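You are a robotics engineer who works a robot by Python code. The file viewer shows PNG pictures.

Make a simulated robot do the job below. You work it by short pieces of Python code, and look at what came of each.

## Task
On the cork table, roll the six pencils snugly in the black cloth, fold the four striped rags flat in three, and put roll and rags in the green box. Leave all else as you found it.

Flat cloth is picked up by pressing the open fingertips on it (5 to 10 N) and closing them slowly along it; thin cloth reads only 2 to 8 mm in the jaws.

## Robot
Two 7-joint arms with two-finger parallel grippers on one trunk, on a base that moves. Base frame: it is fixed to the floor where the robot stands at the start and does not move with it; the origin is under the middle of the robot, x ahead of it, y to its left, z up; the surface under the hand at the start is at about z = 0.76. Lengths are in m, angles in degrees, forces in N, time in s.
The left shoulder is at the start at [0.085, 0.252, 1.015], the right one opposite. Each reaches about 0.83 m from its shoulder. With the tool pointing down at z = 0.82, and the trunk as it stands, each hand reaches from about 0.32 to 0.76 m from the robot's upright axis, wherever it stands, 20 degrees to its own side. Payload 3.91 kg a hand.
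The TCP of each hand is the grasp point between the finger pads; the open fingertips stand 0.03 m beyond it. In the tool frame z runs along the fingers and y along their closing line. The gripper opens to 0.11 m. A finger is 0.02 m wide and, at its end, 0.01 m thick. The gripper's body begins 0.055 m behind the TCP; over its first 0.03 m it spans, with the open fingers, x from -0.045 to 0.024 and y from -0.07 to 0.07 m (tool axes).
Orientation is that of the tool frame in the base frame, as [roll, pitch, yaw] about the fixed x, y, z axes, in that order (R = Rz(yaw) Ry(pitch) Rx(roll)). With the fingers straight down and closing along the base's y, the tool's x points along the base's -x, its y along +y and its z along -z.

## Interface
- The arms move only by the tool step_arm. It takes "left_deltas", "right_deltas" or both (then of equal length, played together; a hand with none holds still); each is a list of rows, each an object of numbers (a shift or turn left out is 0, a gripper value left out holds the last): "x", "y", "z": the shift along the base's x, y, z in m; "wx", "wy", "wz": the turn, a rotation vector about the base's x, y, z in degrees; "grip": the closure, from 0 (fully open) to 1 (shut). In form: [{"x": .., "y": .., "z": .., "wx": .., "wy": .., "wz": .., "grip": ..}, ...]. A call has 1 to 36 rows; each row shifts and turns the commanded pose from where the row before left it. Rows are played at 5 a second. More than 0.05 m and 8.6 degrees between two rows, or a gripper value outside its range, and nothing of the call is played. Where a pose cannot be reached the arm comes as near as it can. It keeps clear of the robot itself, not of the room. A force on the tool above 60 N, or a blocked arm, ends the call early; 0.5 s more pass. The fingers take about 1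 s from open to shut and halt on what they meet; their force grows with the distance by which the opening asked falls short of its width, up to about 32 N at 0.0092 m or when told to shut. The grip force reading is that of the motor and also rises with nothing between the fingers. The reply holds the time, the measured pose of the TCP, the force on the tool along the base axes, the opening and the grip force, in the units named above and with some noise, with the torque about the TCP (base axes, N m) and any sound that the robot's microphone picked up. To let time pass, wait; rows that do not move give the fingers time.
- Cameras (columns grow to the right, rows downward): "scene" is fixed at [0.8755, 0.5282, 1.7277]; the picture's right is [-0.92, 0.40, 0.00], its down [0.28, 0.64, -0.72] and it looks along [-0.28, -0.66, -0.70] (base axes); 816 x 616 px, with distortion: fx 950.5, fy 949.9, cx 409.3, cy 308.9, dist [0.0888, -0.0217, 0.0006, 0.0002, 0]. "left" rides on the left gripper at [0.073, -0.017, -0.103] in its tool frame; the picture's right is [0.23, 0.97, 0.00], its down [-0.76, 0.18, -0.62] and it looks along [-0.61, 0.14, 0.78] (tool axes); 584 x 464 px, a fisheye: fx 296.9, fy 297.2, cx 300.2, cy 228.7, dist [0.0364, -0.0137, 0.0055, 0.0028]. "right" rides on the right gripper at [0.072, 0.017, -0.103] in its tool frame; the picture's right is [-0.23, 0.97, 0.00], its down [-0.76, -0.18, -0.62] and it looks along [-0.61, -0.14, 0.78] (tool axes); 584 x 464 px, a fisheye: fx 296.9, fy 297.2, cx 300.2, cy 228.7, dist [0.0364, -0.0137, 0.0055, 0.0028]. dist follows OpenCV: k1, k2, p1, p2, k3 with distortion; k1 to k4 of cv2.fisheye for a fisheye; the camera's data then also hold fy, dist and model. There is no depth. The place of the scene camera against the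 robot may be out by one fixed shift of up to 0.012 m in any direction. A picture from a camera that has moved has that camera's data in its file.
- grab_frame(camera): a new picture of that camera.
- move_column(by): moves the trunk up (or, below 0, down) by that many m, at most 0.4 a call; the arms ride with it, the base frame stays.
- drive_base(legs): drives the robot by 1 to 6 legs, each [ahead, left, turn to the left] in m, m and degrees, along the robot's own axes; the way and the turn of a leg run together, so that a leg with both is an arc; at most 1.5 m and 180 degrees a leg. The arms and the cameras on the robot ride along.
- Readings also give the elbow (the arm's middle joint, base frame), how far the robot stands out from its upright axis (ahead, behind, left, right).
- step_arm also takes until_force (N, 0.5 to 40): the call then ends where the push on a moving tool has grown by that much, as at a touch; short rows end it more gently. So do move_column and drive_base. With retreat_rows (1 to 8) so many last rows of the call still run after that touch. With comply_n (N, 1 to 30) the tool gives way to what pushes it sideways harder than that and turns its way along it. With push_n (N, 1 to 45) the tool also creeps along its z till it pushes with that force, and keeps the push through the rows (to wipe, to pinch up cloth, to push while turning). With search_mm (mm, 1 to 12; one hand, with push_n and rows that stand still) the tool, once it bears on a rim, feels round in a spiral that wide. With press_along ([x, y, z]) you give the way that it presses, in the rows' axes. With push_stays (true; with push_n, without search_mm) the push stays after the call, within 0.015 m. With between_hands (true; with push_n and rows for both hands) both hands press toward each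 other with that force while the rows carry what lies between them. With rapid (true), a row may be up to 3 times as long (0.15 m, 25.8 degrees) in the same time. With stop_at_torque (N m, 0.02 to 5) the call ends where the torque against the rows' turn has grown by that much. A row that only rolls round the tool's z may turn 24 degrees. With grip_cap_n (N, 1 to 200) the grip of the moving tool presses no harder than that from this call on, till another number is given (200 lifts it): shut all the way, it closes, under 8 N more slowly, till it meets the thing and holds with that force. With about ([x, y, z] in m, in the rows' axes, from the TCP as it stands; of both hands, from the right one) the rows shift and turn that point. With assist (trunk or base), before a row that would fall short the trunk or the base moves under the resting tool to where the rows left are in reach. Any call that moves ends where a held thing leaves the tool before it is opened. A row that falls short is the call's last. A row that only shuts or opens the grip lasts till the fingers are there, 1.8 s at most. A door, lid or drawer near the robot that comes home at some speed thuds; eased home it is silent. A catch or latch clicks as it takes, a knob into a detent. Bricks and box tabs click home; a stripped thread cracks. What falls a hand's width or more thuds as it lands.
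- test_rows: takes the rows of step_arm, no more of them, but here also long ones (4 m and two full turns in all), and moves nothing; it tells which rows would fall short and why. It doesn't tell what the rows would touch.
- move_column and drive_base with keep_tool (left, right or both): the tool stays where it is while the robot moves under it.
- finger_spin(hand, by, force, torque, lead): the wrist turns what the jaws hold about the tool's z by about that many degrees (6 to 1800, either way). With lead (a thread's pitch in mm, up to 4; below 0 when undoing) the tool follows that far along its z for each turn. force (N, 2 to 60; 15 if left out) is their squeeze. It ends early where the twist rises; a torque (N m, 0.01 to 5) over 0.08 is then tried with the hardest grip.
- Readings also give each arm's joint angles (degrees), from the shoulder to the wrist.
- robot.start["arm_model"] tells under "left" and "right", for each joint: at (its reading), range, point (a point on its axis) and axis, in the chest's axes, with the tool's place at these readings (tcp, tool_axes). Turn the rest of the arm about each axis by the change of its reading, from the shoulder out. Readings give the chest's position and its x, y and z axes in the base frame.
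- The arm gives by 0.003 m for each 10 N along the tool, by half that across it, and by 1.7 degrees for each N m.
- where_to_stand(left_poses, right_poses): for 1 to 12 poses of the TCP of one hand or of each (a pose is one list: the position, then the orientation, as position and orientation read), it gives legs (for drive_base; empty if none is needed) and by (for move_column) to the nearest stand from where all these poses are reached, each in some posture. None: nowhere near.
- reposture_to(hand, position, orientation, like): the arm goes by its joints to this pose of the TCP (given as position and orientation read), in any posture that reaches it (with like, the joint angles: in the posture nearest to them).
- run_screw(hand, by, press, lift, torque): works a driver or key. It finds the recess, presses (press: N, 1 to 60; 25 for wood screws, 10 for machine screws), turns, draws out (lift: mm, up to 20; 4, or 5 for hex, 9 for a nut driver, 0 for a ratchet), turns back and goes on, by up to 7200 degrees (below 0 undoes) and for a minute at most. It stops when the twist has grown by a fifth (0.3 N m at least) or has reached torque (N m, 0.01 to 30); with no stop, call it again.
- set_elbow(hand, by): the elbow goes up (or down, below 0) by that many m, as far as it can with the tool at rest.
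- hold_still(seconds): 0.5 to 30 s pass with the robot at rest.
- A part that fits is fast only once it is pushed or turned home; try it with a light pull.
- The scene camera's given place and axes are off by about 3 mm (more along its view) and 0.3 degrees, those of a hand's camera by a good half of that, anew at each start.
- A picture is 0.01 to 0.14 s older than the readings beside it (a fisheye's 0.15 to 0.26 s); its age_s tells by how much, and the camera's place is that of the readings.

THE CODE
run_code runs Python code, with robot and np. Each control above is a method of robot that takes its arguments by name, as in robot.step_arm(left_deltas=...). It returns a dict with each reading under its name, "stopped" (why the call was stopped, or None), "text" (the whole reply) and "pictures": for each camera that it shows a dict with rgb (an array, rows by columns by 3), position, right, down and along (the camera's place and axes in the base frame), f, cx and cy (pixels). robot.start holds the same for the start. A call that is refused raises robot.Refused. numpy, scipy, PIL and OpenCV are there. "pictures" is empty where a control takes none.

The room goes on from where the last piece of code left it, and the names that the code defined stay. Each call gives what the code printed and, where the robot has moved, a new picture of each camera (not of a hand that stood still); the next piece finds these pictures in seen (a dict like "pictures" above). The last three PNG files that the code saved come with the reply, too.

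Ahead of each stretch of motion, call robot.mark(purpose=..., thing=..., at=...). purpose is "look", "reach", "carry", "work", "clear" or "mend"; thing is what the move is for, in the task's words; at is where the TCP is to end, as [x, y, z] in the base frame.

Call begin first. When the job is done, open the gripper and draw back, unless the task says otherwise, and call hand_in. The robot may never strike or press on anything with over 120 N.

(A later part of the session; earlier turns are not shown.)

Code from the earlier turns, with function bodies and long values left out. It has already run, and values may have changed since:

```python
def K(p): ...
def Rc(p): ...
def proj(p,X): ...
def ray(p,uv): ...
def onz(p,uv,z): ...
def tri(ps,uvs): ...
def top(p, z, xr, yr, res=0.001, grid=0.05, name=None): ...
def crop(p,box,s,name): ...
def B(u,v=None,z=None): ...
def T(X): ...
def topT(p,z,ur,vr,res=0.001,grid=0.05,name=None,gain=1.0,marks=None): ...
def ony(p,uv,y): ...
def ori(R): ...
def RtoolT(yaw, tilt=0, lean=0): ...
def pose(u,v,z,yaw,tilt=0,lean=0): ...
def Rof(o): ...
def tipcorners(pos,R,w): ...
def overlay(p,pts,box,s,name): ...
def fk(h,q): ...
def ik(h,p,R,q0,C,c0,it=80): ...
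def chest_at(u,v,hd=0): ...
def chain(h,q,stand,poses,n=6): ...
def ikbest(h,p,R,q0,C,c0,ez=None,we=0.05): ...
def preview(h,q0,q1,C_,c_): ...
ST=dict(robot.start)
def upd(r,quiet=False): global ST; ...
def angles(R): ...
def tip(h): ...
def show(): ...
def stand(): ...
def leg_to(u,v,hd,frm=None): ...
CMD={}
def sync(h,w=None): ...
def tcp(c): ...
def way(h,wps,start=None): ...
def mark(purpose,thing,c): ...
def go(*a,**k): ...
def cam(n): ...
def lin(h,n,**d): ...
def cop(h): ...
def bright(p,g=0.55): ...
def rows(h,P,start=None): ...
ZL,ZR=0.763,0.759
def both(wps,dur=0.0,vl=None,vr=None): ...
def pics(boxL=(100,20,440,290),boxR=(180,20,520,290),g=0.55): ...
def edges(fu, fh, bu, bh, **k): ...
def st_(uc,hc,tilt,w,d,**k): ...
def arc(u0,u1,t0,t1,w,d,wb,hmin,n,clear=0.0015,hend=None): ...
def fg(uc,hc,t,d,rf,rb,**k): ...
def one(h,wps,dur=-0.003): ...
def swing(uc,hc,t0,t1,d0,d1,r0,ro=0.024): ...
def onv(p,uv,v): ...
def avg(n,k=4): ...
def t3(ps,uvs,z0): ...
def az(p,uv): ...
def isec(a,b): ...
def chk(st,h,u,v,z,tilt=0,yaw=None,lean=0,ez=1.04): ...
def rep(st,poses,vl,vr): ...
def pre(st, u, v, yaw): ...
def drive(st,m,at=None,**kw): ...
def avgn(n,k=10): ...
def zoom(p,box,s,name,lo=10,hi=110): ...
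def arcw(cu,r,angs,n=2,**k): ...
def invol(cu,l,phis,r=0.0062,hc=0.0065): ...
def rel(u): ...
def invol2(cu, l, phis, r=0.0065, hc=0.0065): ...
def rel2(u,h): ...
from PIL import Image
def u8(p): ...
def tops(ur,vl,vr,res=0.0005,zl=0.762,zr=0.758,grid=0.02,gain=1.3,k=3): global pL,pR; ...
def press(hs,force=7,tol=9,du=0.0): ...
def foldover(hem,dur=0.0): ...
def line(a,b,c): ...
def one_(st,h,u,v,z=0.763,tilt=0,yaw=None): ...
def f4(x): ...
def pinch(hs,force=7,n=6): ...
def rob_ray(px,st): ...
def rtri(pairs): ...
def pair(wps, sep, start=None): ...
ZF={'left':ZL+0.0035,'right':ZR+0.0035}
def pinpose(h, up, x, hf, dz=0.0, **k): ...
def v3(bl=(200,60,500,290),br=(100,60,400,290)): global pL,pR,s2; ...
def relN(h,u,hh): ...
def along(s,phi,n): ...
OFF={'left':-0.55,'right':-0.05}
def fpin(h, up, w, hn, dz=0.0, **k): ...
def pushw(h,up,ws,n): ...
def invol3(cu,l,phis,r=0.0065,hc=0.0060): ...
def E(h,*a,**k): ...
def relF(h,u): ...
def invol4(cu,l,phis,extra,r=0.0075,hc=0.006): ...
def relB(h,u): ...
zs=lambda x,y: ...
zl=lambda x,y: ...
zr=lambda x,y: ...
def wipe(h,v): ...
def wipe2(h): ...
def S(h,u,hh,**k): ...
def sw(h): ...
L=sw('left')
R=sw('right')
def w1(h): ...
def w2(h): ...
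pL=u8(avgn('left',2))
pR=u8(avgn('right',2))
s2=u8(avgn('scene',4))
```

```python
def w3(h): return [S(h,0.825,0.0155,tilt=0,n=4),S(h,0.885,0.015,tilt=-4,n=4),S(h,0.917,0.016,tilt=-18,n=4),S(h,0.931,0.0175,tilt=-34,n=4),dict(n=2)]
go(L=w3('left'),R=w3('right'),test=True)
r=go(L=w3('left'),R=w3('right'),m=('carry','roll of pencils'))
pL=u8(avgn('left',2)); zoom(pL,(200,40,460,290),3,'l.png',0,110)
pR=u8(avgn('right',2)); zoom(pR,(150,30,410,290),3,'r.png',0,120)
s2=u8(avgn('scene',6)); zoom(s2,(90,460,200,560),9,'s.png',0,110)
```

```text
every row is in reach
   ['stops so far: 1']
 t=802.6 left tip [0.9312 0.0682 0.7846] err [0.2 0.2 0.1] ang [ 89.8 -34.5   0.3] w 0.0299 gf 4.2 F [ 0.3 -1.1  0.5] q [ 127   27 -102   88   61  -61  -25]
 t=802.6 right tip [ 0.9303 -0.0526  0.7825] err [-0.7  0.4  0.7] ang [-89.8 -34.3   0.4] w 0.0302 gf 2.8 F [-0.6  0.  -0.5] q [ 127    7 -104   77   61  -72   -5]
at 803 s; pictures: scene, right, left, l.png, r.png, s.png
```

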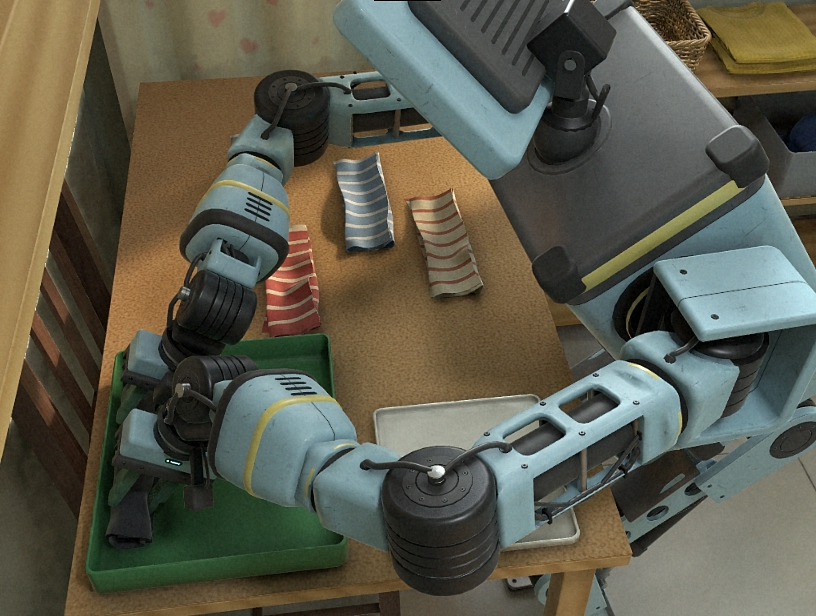

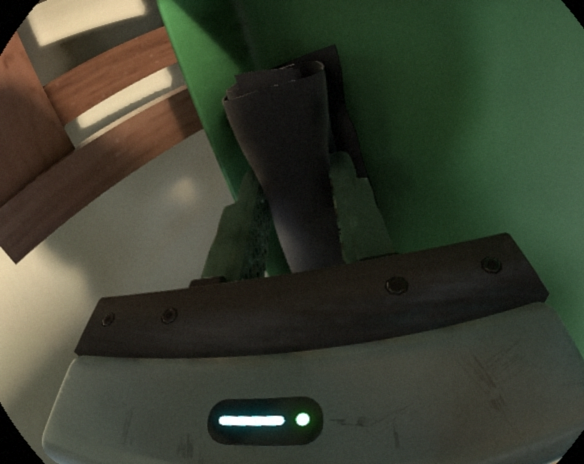

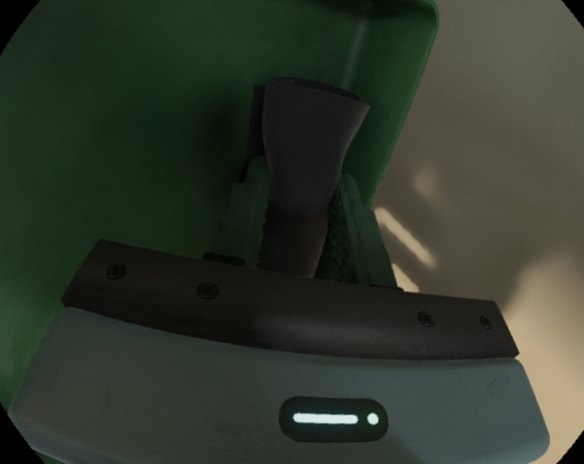

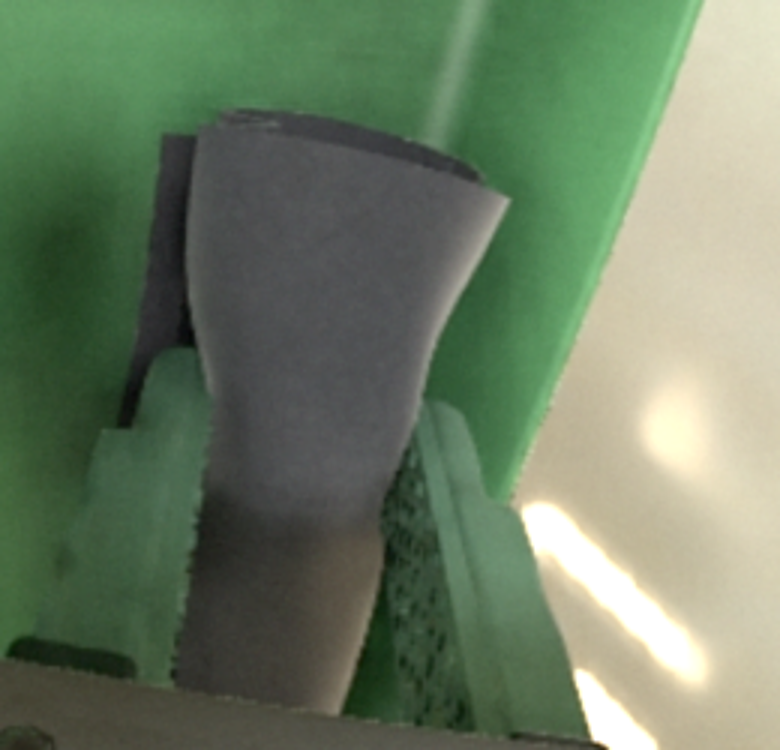

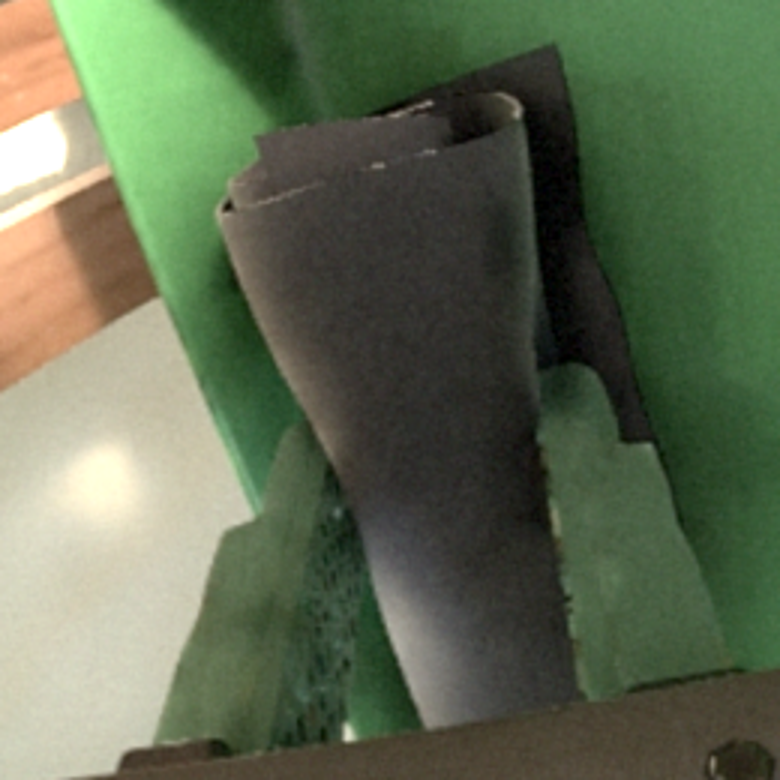

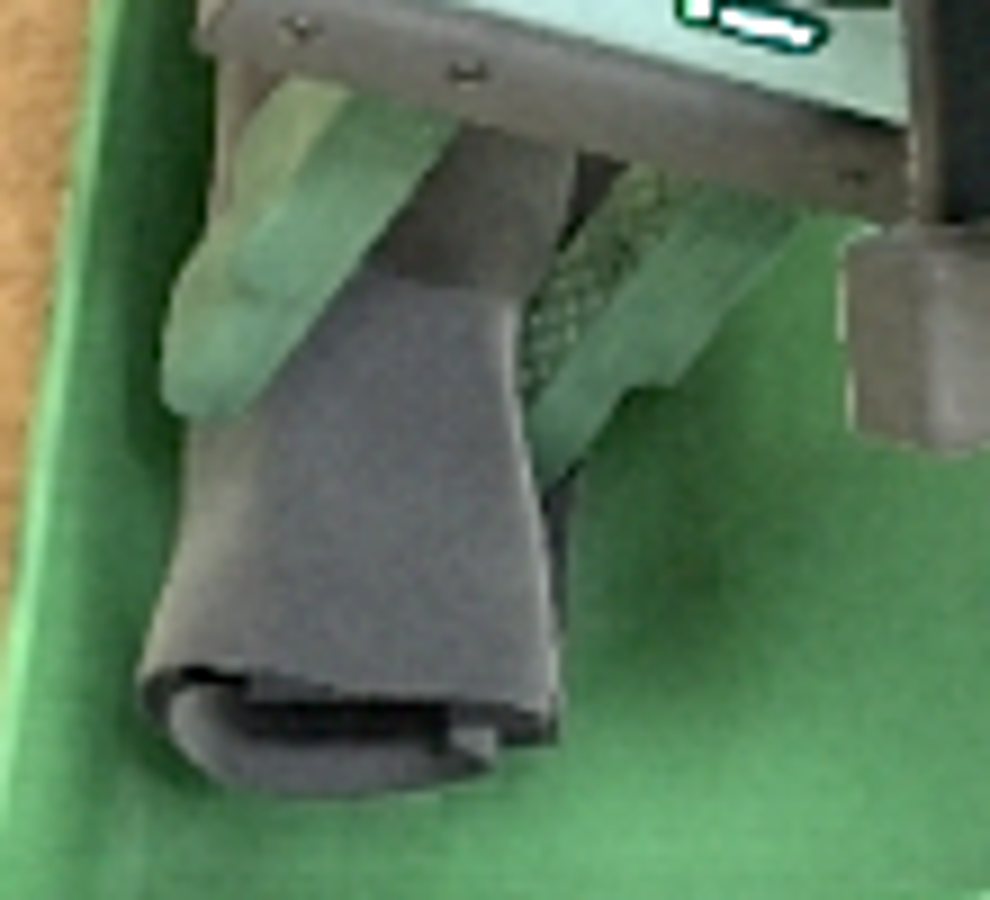

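```python
import linecache
show(); print(OFF, ZF)
a=u8(avgn('left',3)); b=u8(avgn('right',3)); s=u8(avgn('scene',3))
Image.fromarray(np.hstack([a['rgb'],b['rgb']])).save('lr.png')
Image.fromarray(s['rgb']).save('s.png')
```

```text
 t=802.6 left tip [0.9312 0.0682 0.7846] ang [ 89.8 -34.5   0.3] w 0.0299 gf 4.2 F [ 0.3 -1.1  0.5] q [ 127   27 -102   88   61  -61  -25] el [0.6  0.29 1.02]
 t=802.6 right tip [ 0.9303 -0.0526  0.7825] ang [-89.8 -34.3   0.4] w 0.0302 gf 2.8 F [-0.6  0.  -0.5] q [ 127    7 -104   77   61  -72   -5] el [ 0.7  -0.34  1.03]
{'left': -0.55, 'right': -0.05} {'left': 0.767, 'right': 0.7643}
at 803 s; pictures: lr.png, s.png
```

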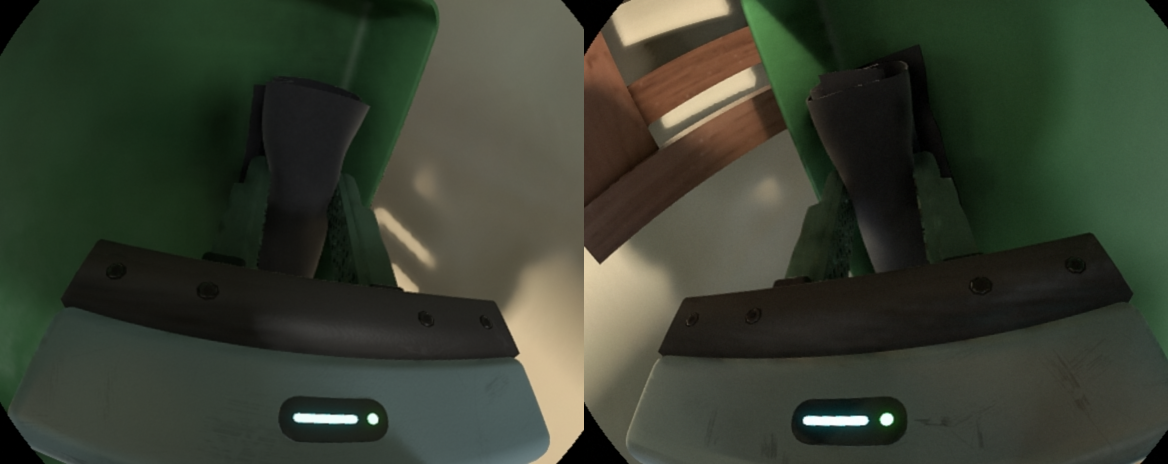

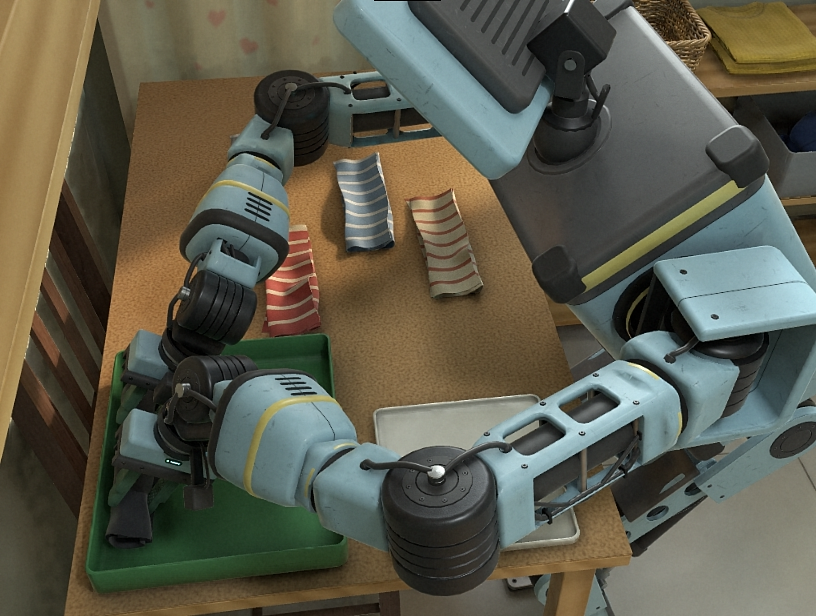

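```python
for h in ('left','right'): CMD[h][6]=0.030
W=lambda h:[E(h,0.913,0.0100,0.9434,0.026,n=3),E(h,0.900,0.0100,0.9434,0.026,n=5),dict(n=1)]
r=go(L=W('left'),R=W('right'),m=('clear','roll of pencils'))
pics(boxL=(150,30,450,290),boxR=(150,30,450,290))
```

```text
['stops so far: 1']
 t=804.7 left tip [0.9217 0.0686 0.7852] err [-0.   0.6  0.2] ang [ 89.7 -20.7   0.1] w 0.0460 gf 0.0 F [-0.1 -1.1 -0.3] q [128  23 -99  78  78 -69 -39]
 t=804.7 right tip [ 0.9216 -0.0528  0.7834] err [-0.1  0.2  1.1] ang [-89.9 -20.6   0.1] w 0.0463 gf 0.0 F [0.4 0.3 0.5] q [126   5 -98  66  75 -76 -18]
at 805 s; pictures: scene, right, left, hands.png
```

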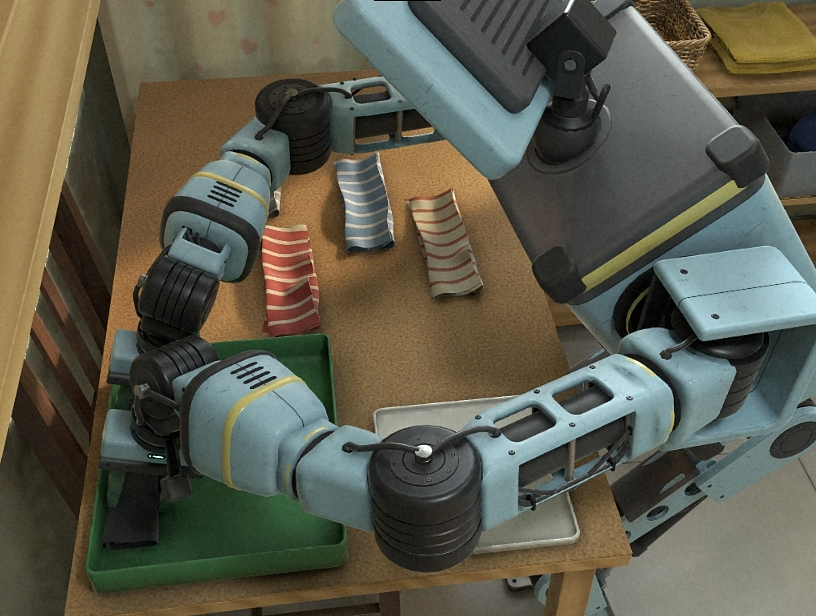

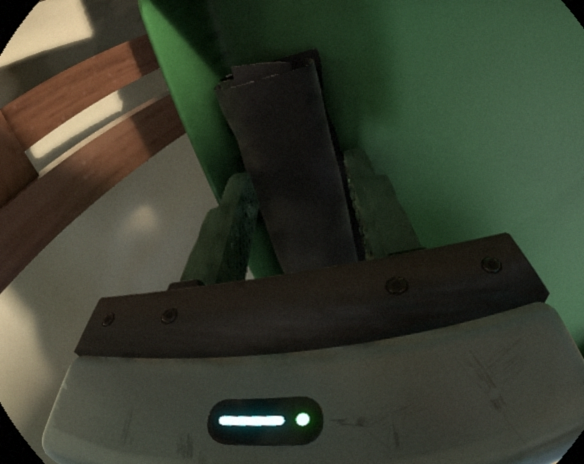

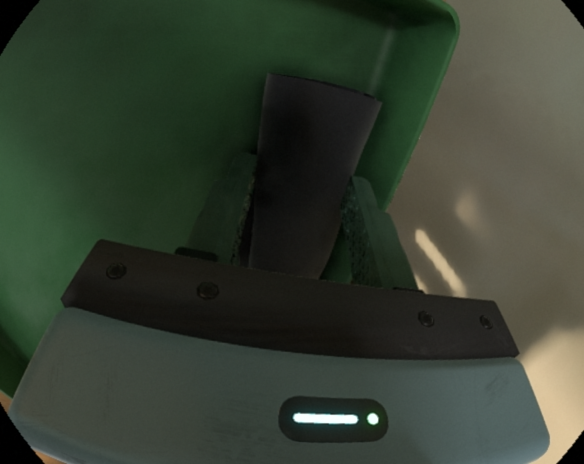

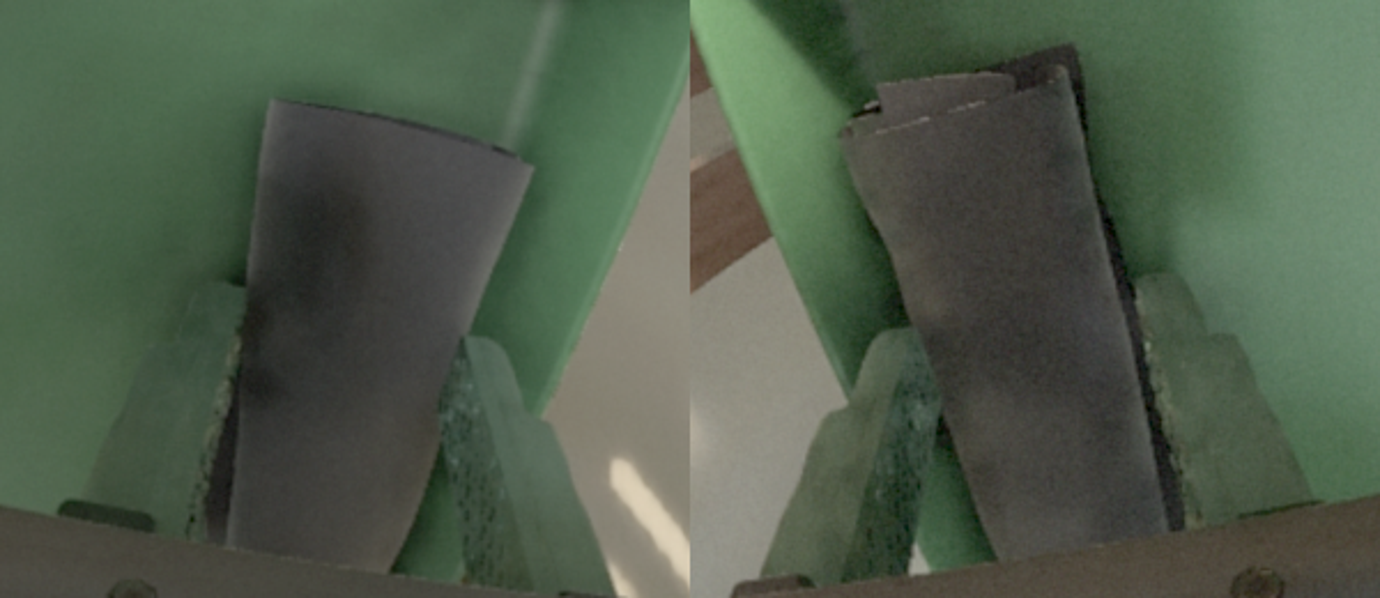

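```python
W=lambda h:[E(h,0.888,0.014,0.9445,0.029,n=3),E(h,0.884,0.045,0.942,0.058,n=3),S(h,0.895,0.11,tilt=-8,w=0.055,n=4)]
r=go(L=W('left'),R=W('right'),m=('clear','roll of pencils'))
tops((0.84,0.99),(-0.02,0.17),(-0.17,0.02),res=0.0003,zl=0.777,zr=0.7745,gain=2.0)
s=u8(avgn('scene',3)); zoom(s,(70,330,360,600),4,'s.png',5,140)
```

```text
['stops so far: 1']
 t=807.1 left tip [0.8946 0.0682 0.8777] err [-0.4  0.2  0.7] ang [89.9 -8.6  0.4] w 0.0559 gf 0.0 F [-0.  -1.  -0.7] q [135  20 -94  70  93 -87 -47]
 t=807.1 right tip [ 0.8944 -0.0526  0.875 ] err [-0.6  0.4  0.7] ang [-89.9  -8.3   0.4] w 0.0551 gf 0.0 F [0.1 0.2 0.4] q [133   2 -90  59  90 -90 -27]
at 807 s; pictures: scene, right, left, top.png, s.png
```

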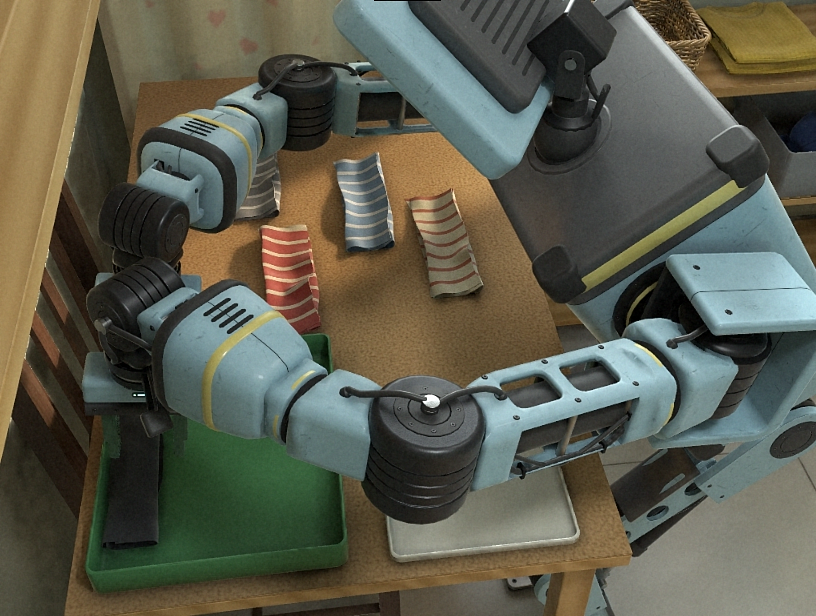

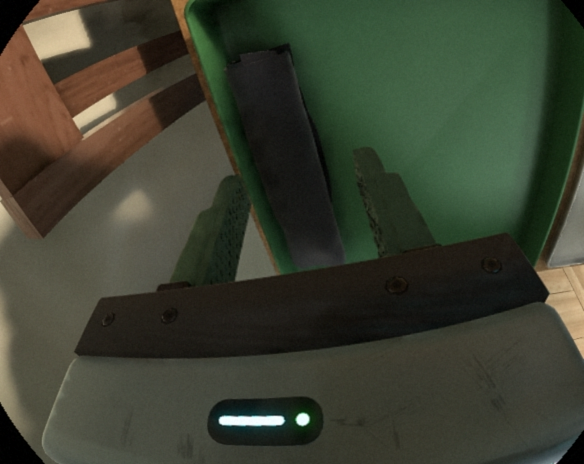

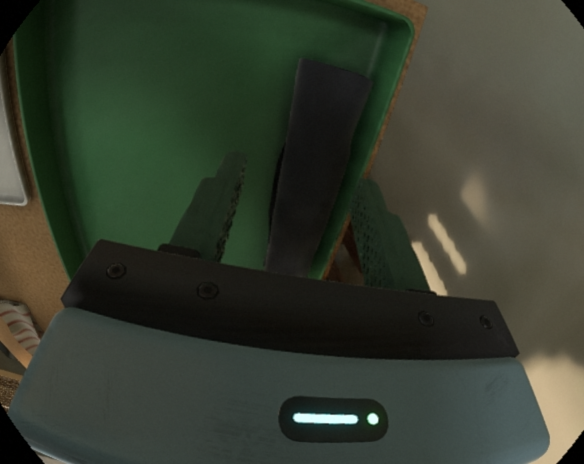

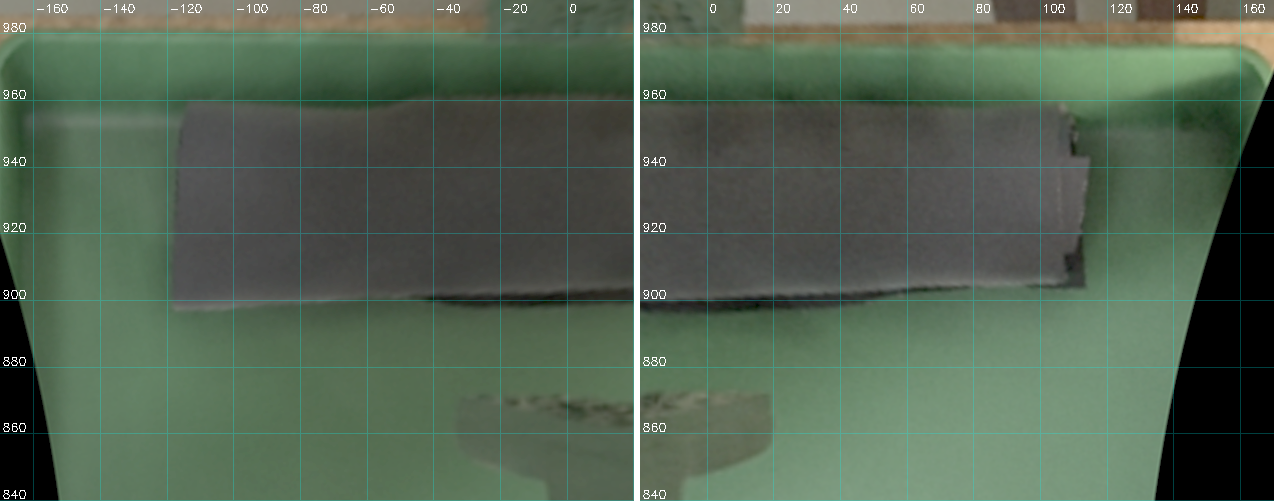

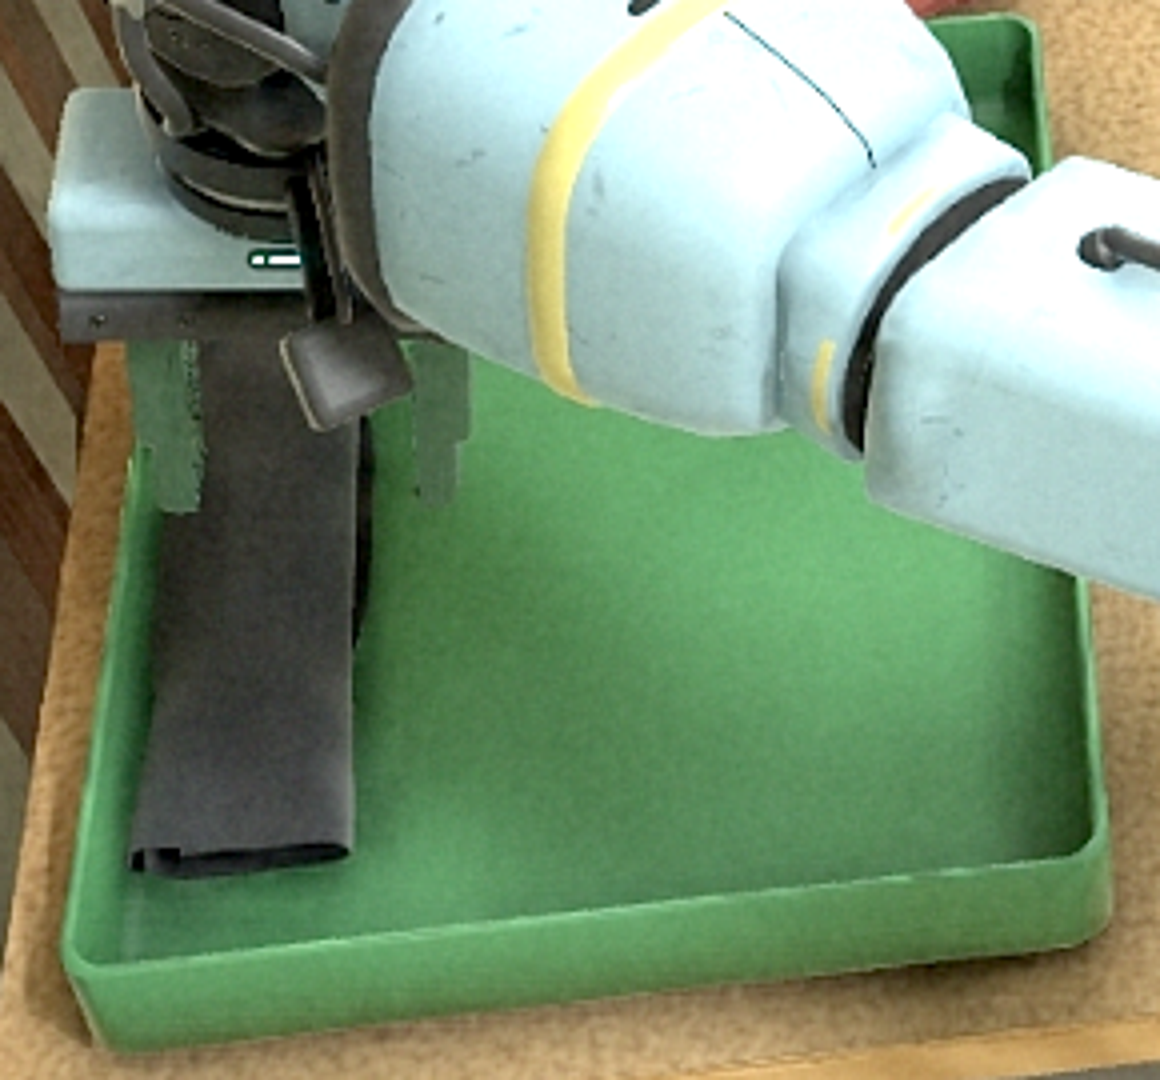

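```python
sS=u8(avgn('scene',8)); pL=u8(avgn('left',8)); pR=u8(avgn('right',8))
zoom(sS,(90,510,180,565),12,'s.png',5,110)
zoom(pL,(270,40,400,180),8,'l.png',5,110)
zoom(pR,(210,25,330,160),8,'r.png',5,110)
```

```text
at 807 s; pictures: s.png, l.png, r.png
```

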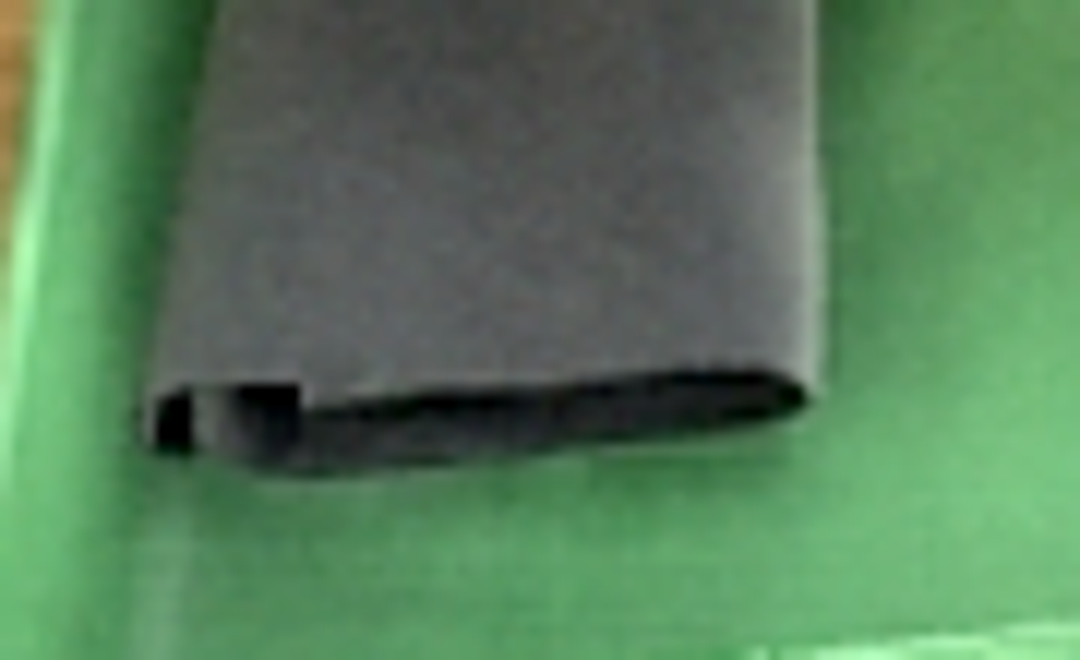

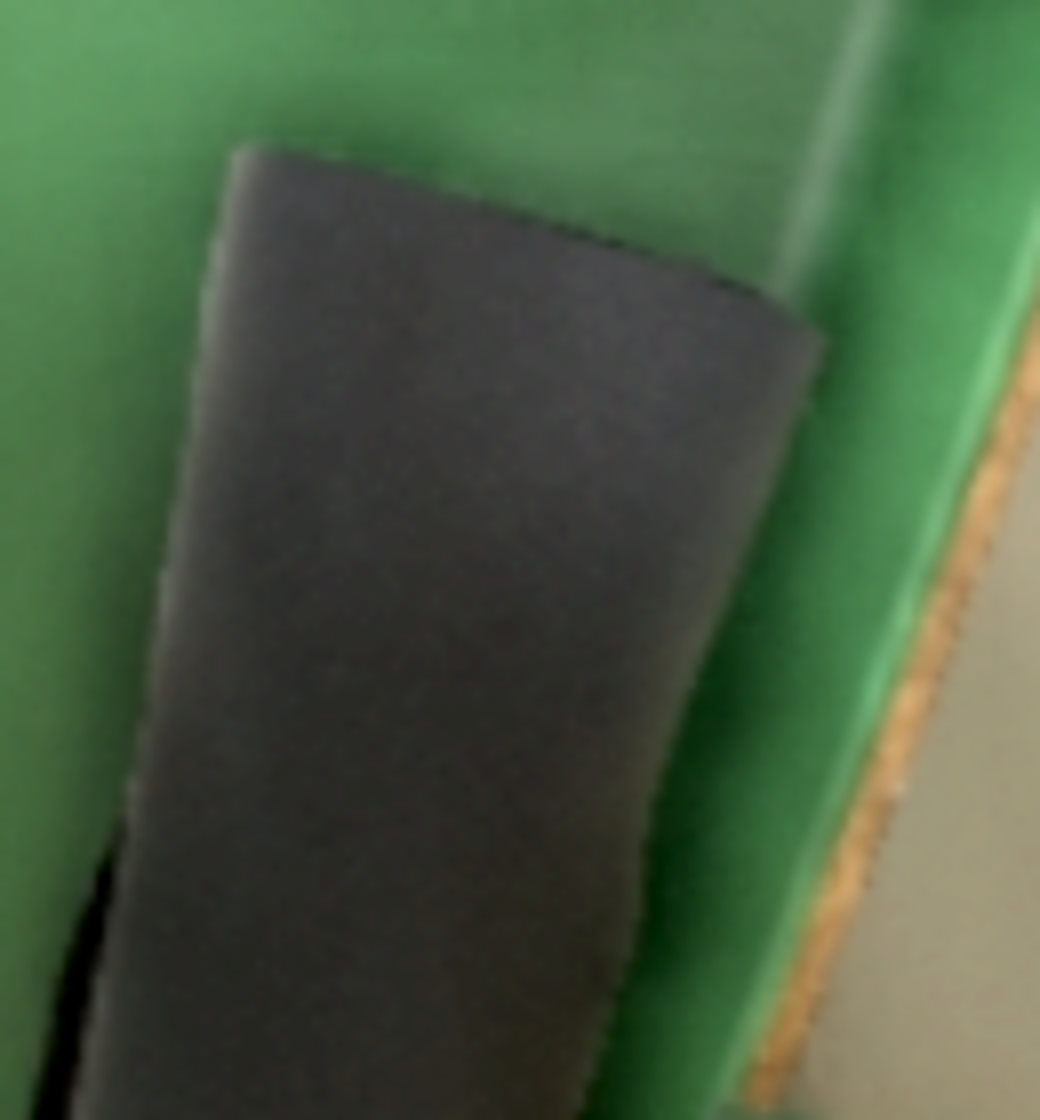

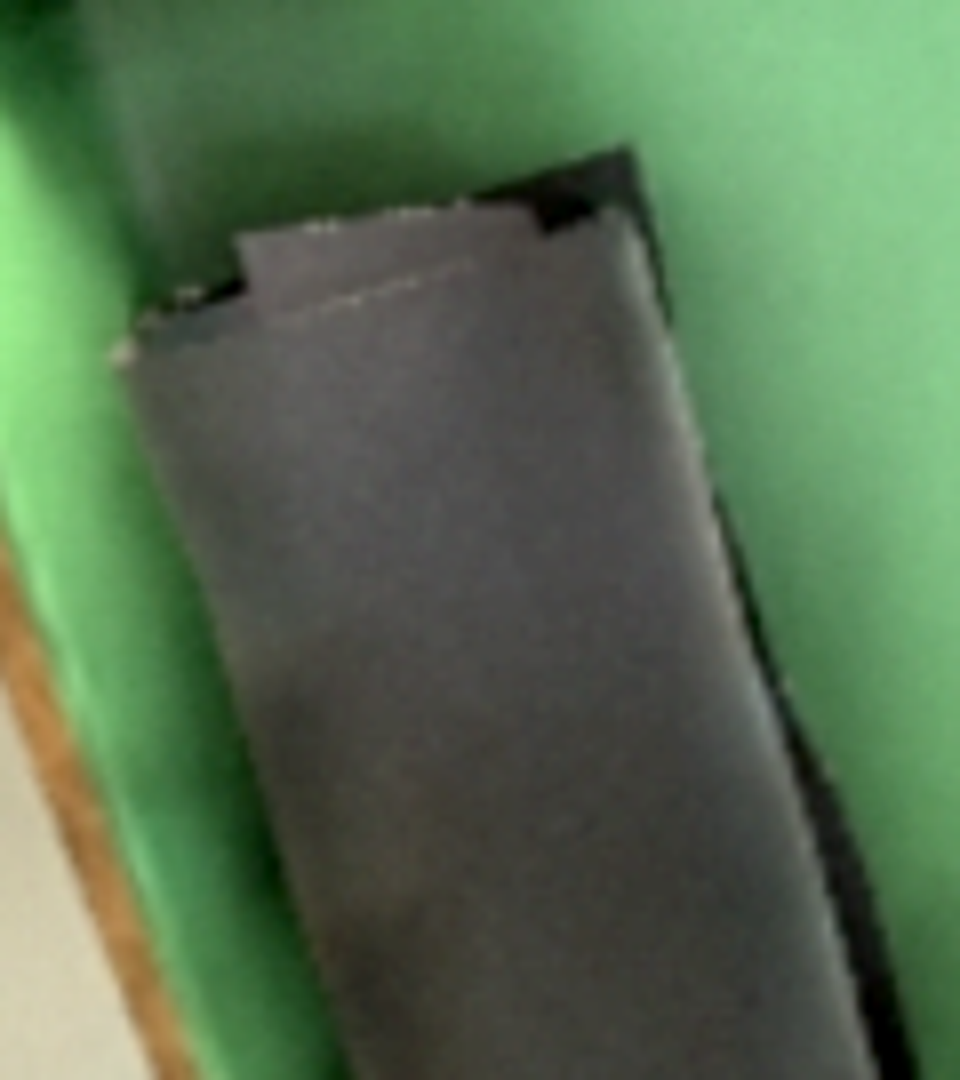

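```python
for a,b in (((157.4,542.4),(298.9,58.3)),((102.0,543.7),(372.2,82.0))):
    X,e=tri([sS,pL],[a,b]); print(T(X).round(4),e)
# sides in the middle: both hand cams
for z in (0.775,0.780,0.785,0.790):
    print(z,[T(onz(pL,px,z)).round(4)[:2] for px in ((285,142),(350.5,142),(279,178),(343,178))],[T(onz(pR,px,z-0.0027)).round(4)[:2] for px in ((243,122),(305,122))])
```

```text
[0.9001 0.1177 0.7766] [0.0028990867135464233, 0.002899086713546356]
[0.9616 0.1124 0.7777] [0.0024603557855209547, 0.0024603557855208485]
0.775 [array([[0.9015, 0.0466, 0.775 ]]), array([[0.9584, 0.0567, 0.775 ]]), array([[0.9031, 0.0112, 0.775 ]]), array([[0.9629, 0.02  , 0.775 ]])] [array([[ 0.9584, -0.0584,  0.7723]]), array([[ 0.9064, -0.0479,  0.7723]])]
0.78 [array([[0.9006, 0.0487, 0.78  ]]), array([[0.9563, 0.0585, 0.78  ]]), array([[0.9022, 0.014 , 0.78  ]]), array([[0.9606, 0.0226, 0.78  ]])] [array([[ 0.9563, -0.0599,  0.7773]]), array([[ 0.9054, -0.0496,  0.7773]])]
0.785 [array([[0.8996, 0.0507, 0.785 ]]), array([[0.9541, 0.0603, 0.785 ]]), array([[0.9012, 0.0168, 0.785 ]]), array([[0.9583, 0.0252, 0.785 ]])] [array([[ 0.9541, -0.0613,  0.7823]]), array([[ 0.9044, -0.0513,  0.7823]])]
0.79 [array([[0.8987, 0.0527, 0.79  ]]), array([[0.9519, 0.0621, 0.79  ]]), array([[0.9002, 0.0195, 0.79  ]]), array([[0.9561, 0.0277, 0.79  ]])] [array([[ 0.952 , -0.0628,  0.7873]]), array([[ 0.9033, -0.053 ,  0.7873]])]
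at 807 s; pictures: none, as the robot has not moved
```

```python
print(stand(), ST['chest position'] if 'chest position' in ST else [k for k in ST])
go(L=[dict(u=0.717,v=-0.2575,z=ZL+0.09,tilt=-0.6,lean=0,yaw=90,w=0.04,n=14),dict(z=ZL,n=5)],R=[dict(u=0.717,v=-0.3875,z=ZR+0.09,tilt=-0.1,lean=0,yaw=-90,w=0.04,n=14),dict(z=ZR,n=5)],test=True)
```

```text
(np.float64(0.25583582683530987), np.float64(-0.129535052041883), 6.800000000000001) [0.2806, -0.2037, 1.0292]
left hand would fall short: row 11, 12, 13, 14 (row 11: the arm would meet the robot's body; short by 0.015 m and 0.0 degrees; no clear posture reaches the last pose from here; it does with the base -0.071 m ahead and -0.071 to the left; it does with the tool turned by [-4.0, -14.0, 0.0] degrees about the base axes; with assist the robot looks for a place from which the rows are in reach)
at 807 s; pictures: scene
```

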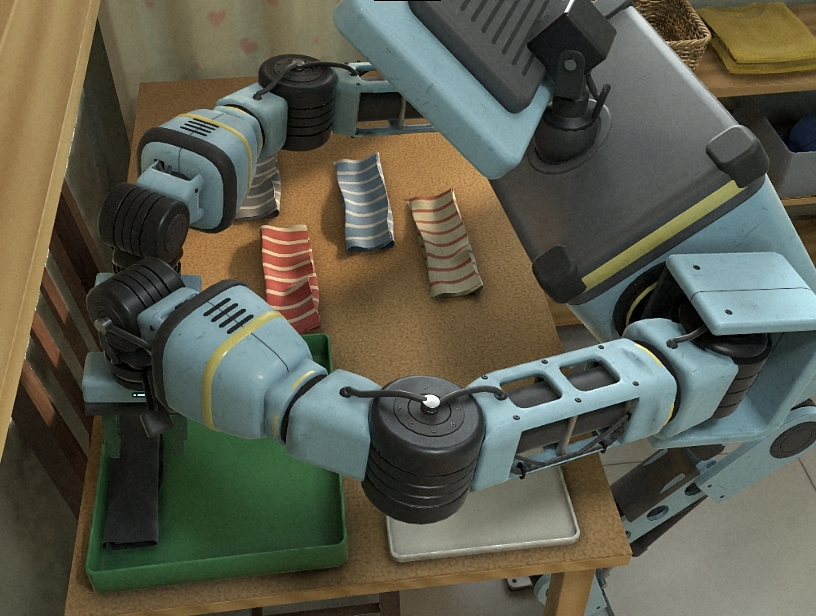

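```python
stRed=(0.20,-0.22,-3)
drive(stRed,('reach','red striped rag'),at=(0.717,-0.2575,ZL+0.10))
r=go(L=[dict(u=0.718,v=-0.2575,z=ZL+0.075,tilt=-0.6,lean=0,yaw=90,w=0.042,n=8),dict(n=1)],R=[dict(u=0.718,v=-0.3875,z=ZR+0.075,tilt=-0.1,lean=0,yaw=-90,w=0.042,n=8),dict(n=1)],m=('reach','red striped rag'),grip_cap_n=200)
tops((0.66,0.80),(-0.34,-0.17),(-0.48,-0.31),res=0.0003,zl=0.767,zr=0.763,gain=1.2)
```

```text
stopped None stand [ 0.208 -0.217 -2.7  ]
   ['stops so far: 1']
 t=810.9 left tip [ 0.7179 -0.2582  0.8382] err [-0.1 -0.7  0.2] ang [89.9 -0.8 -0. ] w 0.0439 gf 0.0 F [-0.1 -0.8 -0.3] q [133  10 -93  87  97 -88 -10]
 t=810.9 right tip [ 0.7178 -0.3873  0.8339] err [-0.2  0.2 -0.1] ang [-90.2   0.    0. ] w 0.0421 gf 0.1 F [0.5 0.7 0.5] q [128  34 -89 101  94 -93 -26]
at 811 s; pictures: scene, right, left, top.png
```

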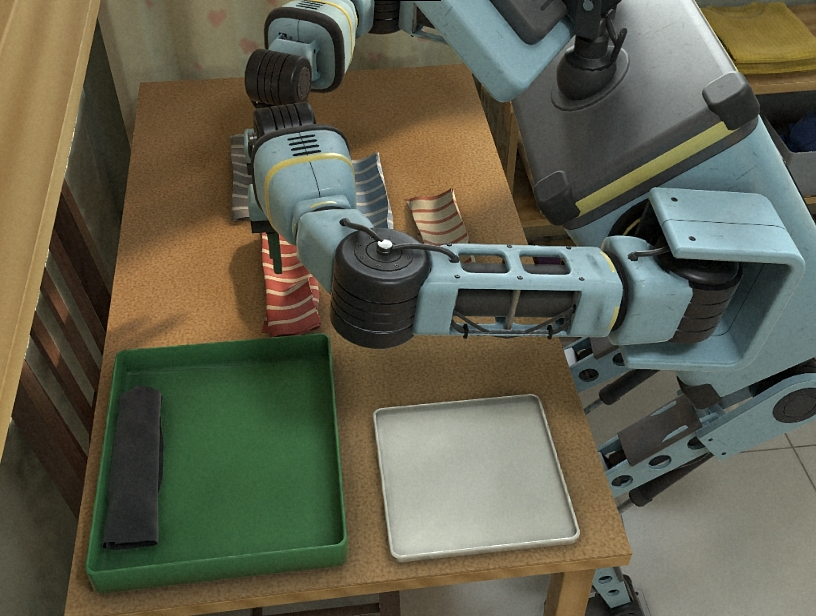

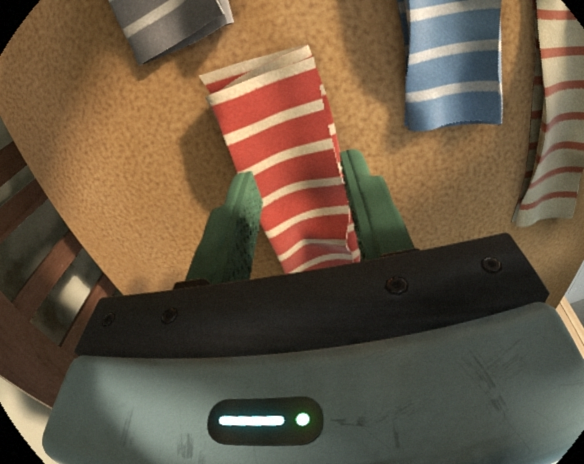

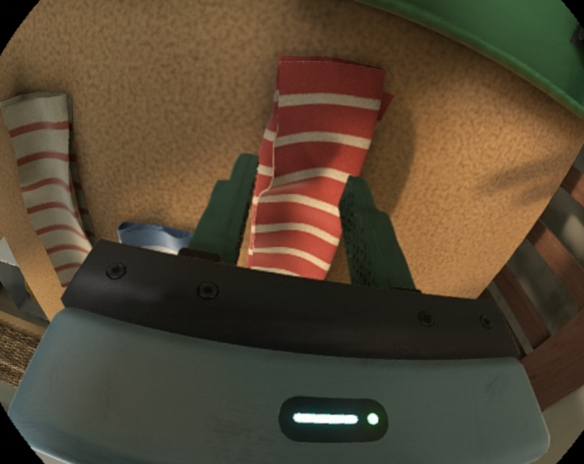

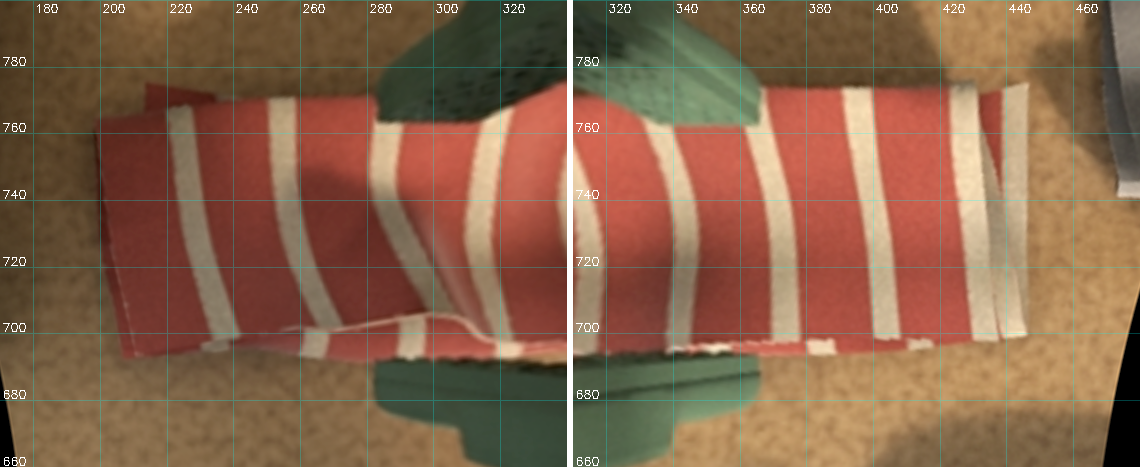

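```python
r=go(**both([dict(u=0.728,h=0.007,w=0.040,n=5),dict(n=1)]),m=('reach','red striped rag'))
mark('work','red striped rag',CMD['left'])
press(['left','right'],7)
show(); pics()
```

```text
['stops so far: 1']
 t=812.6 left tip [ 0.728  -0.2576  0.7696] err [-0.  -0.1 -0.4] ang [89.9 -0.8  0.1] w 0.0380 gf 0.0 F [-0.4 -1.1 -0.4] q [127   9 -98  85  92 -83 -12]
 t=812.6 right tip [ 0.7284 -0.3876  0.7657] err [ 0.4 -0.1 -0.3] ang [-90.1   0.    0. ] w 0.0393 gf 0.0 F [0.3 0.3 0.3] q [123  33 -93  98  88 -86 -27]
   ['stops so far: 1']
cop {'left': array([-13. ,   1.8]), 'right': array([16.1, -1.8])} [7.5, 6.3]
   ['stops so far: 1']
cop {'left': array([-5.7,  0.9]), 'right': array([ 5.5, -5.1])} [7.6, 5.9]
 t=815.1 left tip [ 0.7281 -0.2579  0.7644] ang [89.9 -0.4 -0. ] w 0.0395 gf 0.1 F [-1.5  0.4  7.6] q [126   9 -98  84  92 -83 -12] el [0.63 0.03 1.02]
 t=815.1 right tip [ 0.7279 -0.3876  0.761 ] ang [-90.3  -0.5  -0.1] w 0.0390 gf 0.0 F [ 0.2 -0.6  5.9] q [122  33 -93  99  87 -86 -27] el [ 0.56 -0.65  1.  ]
at 815 s; pictures: scene, right, left, hands.png
```

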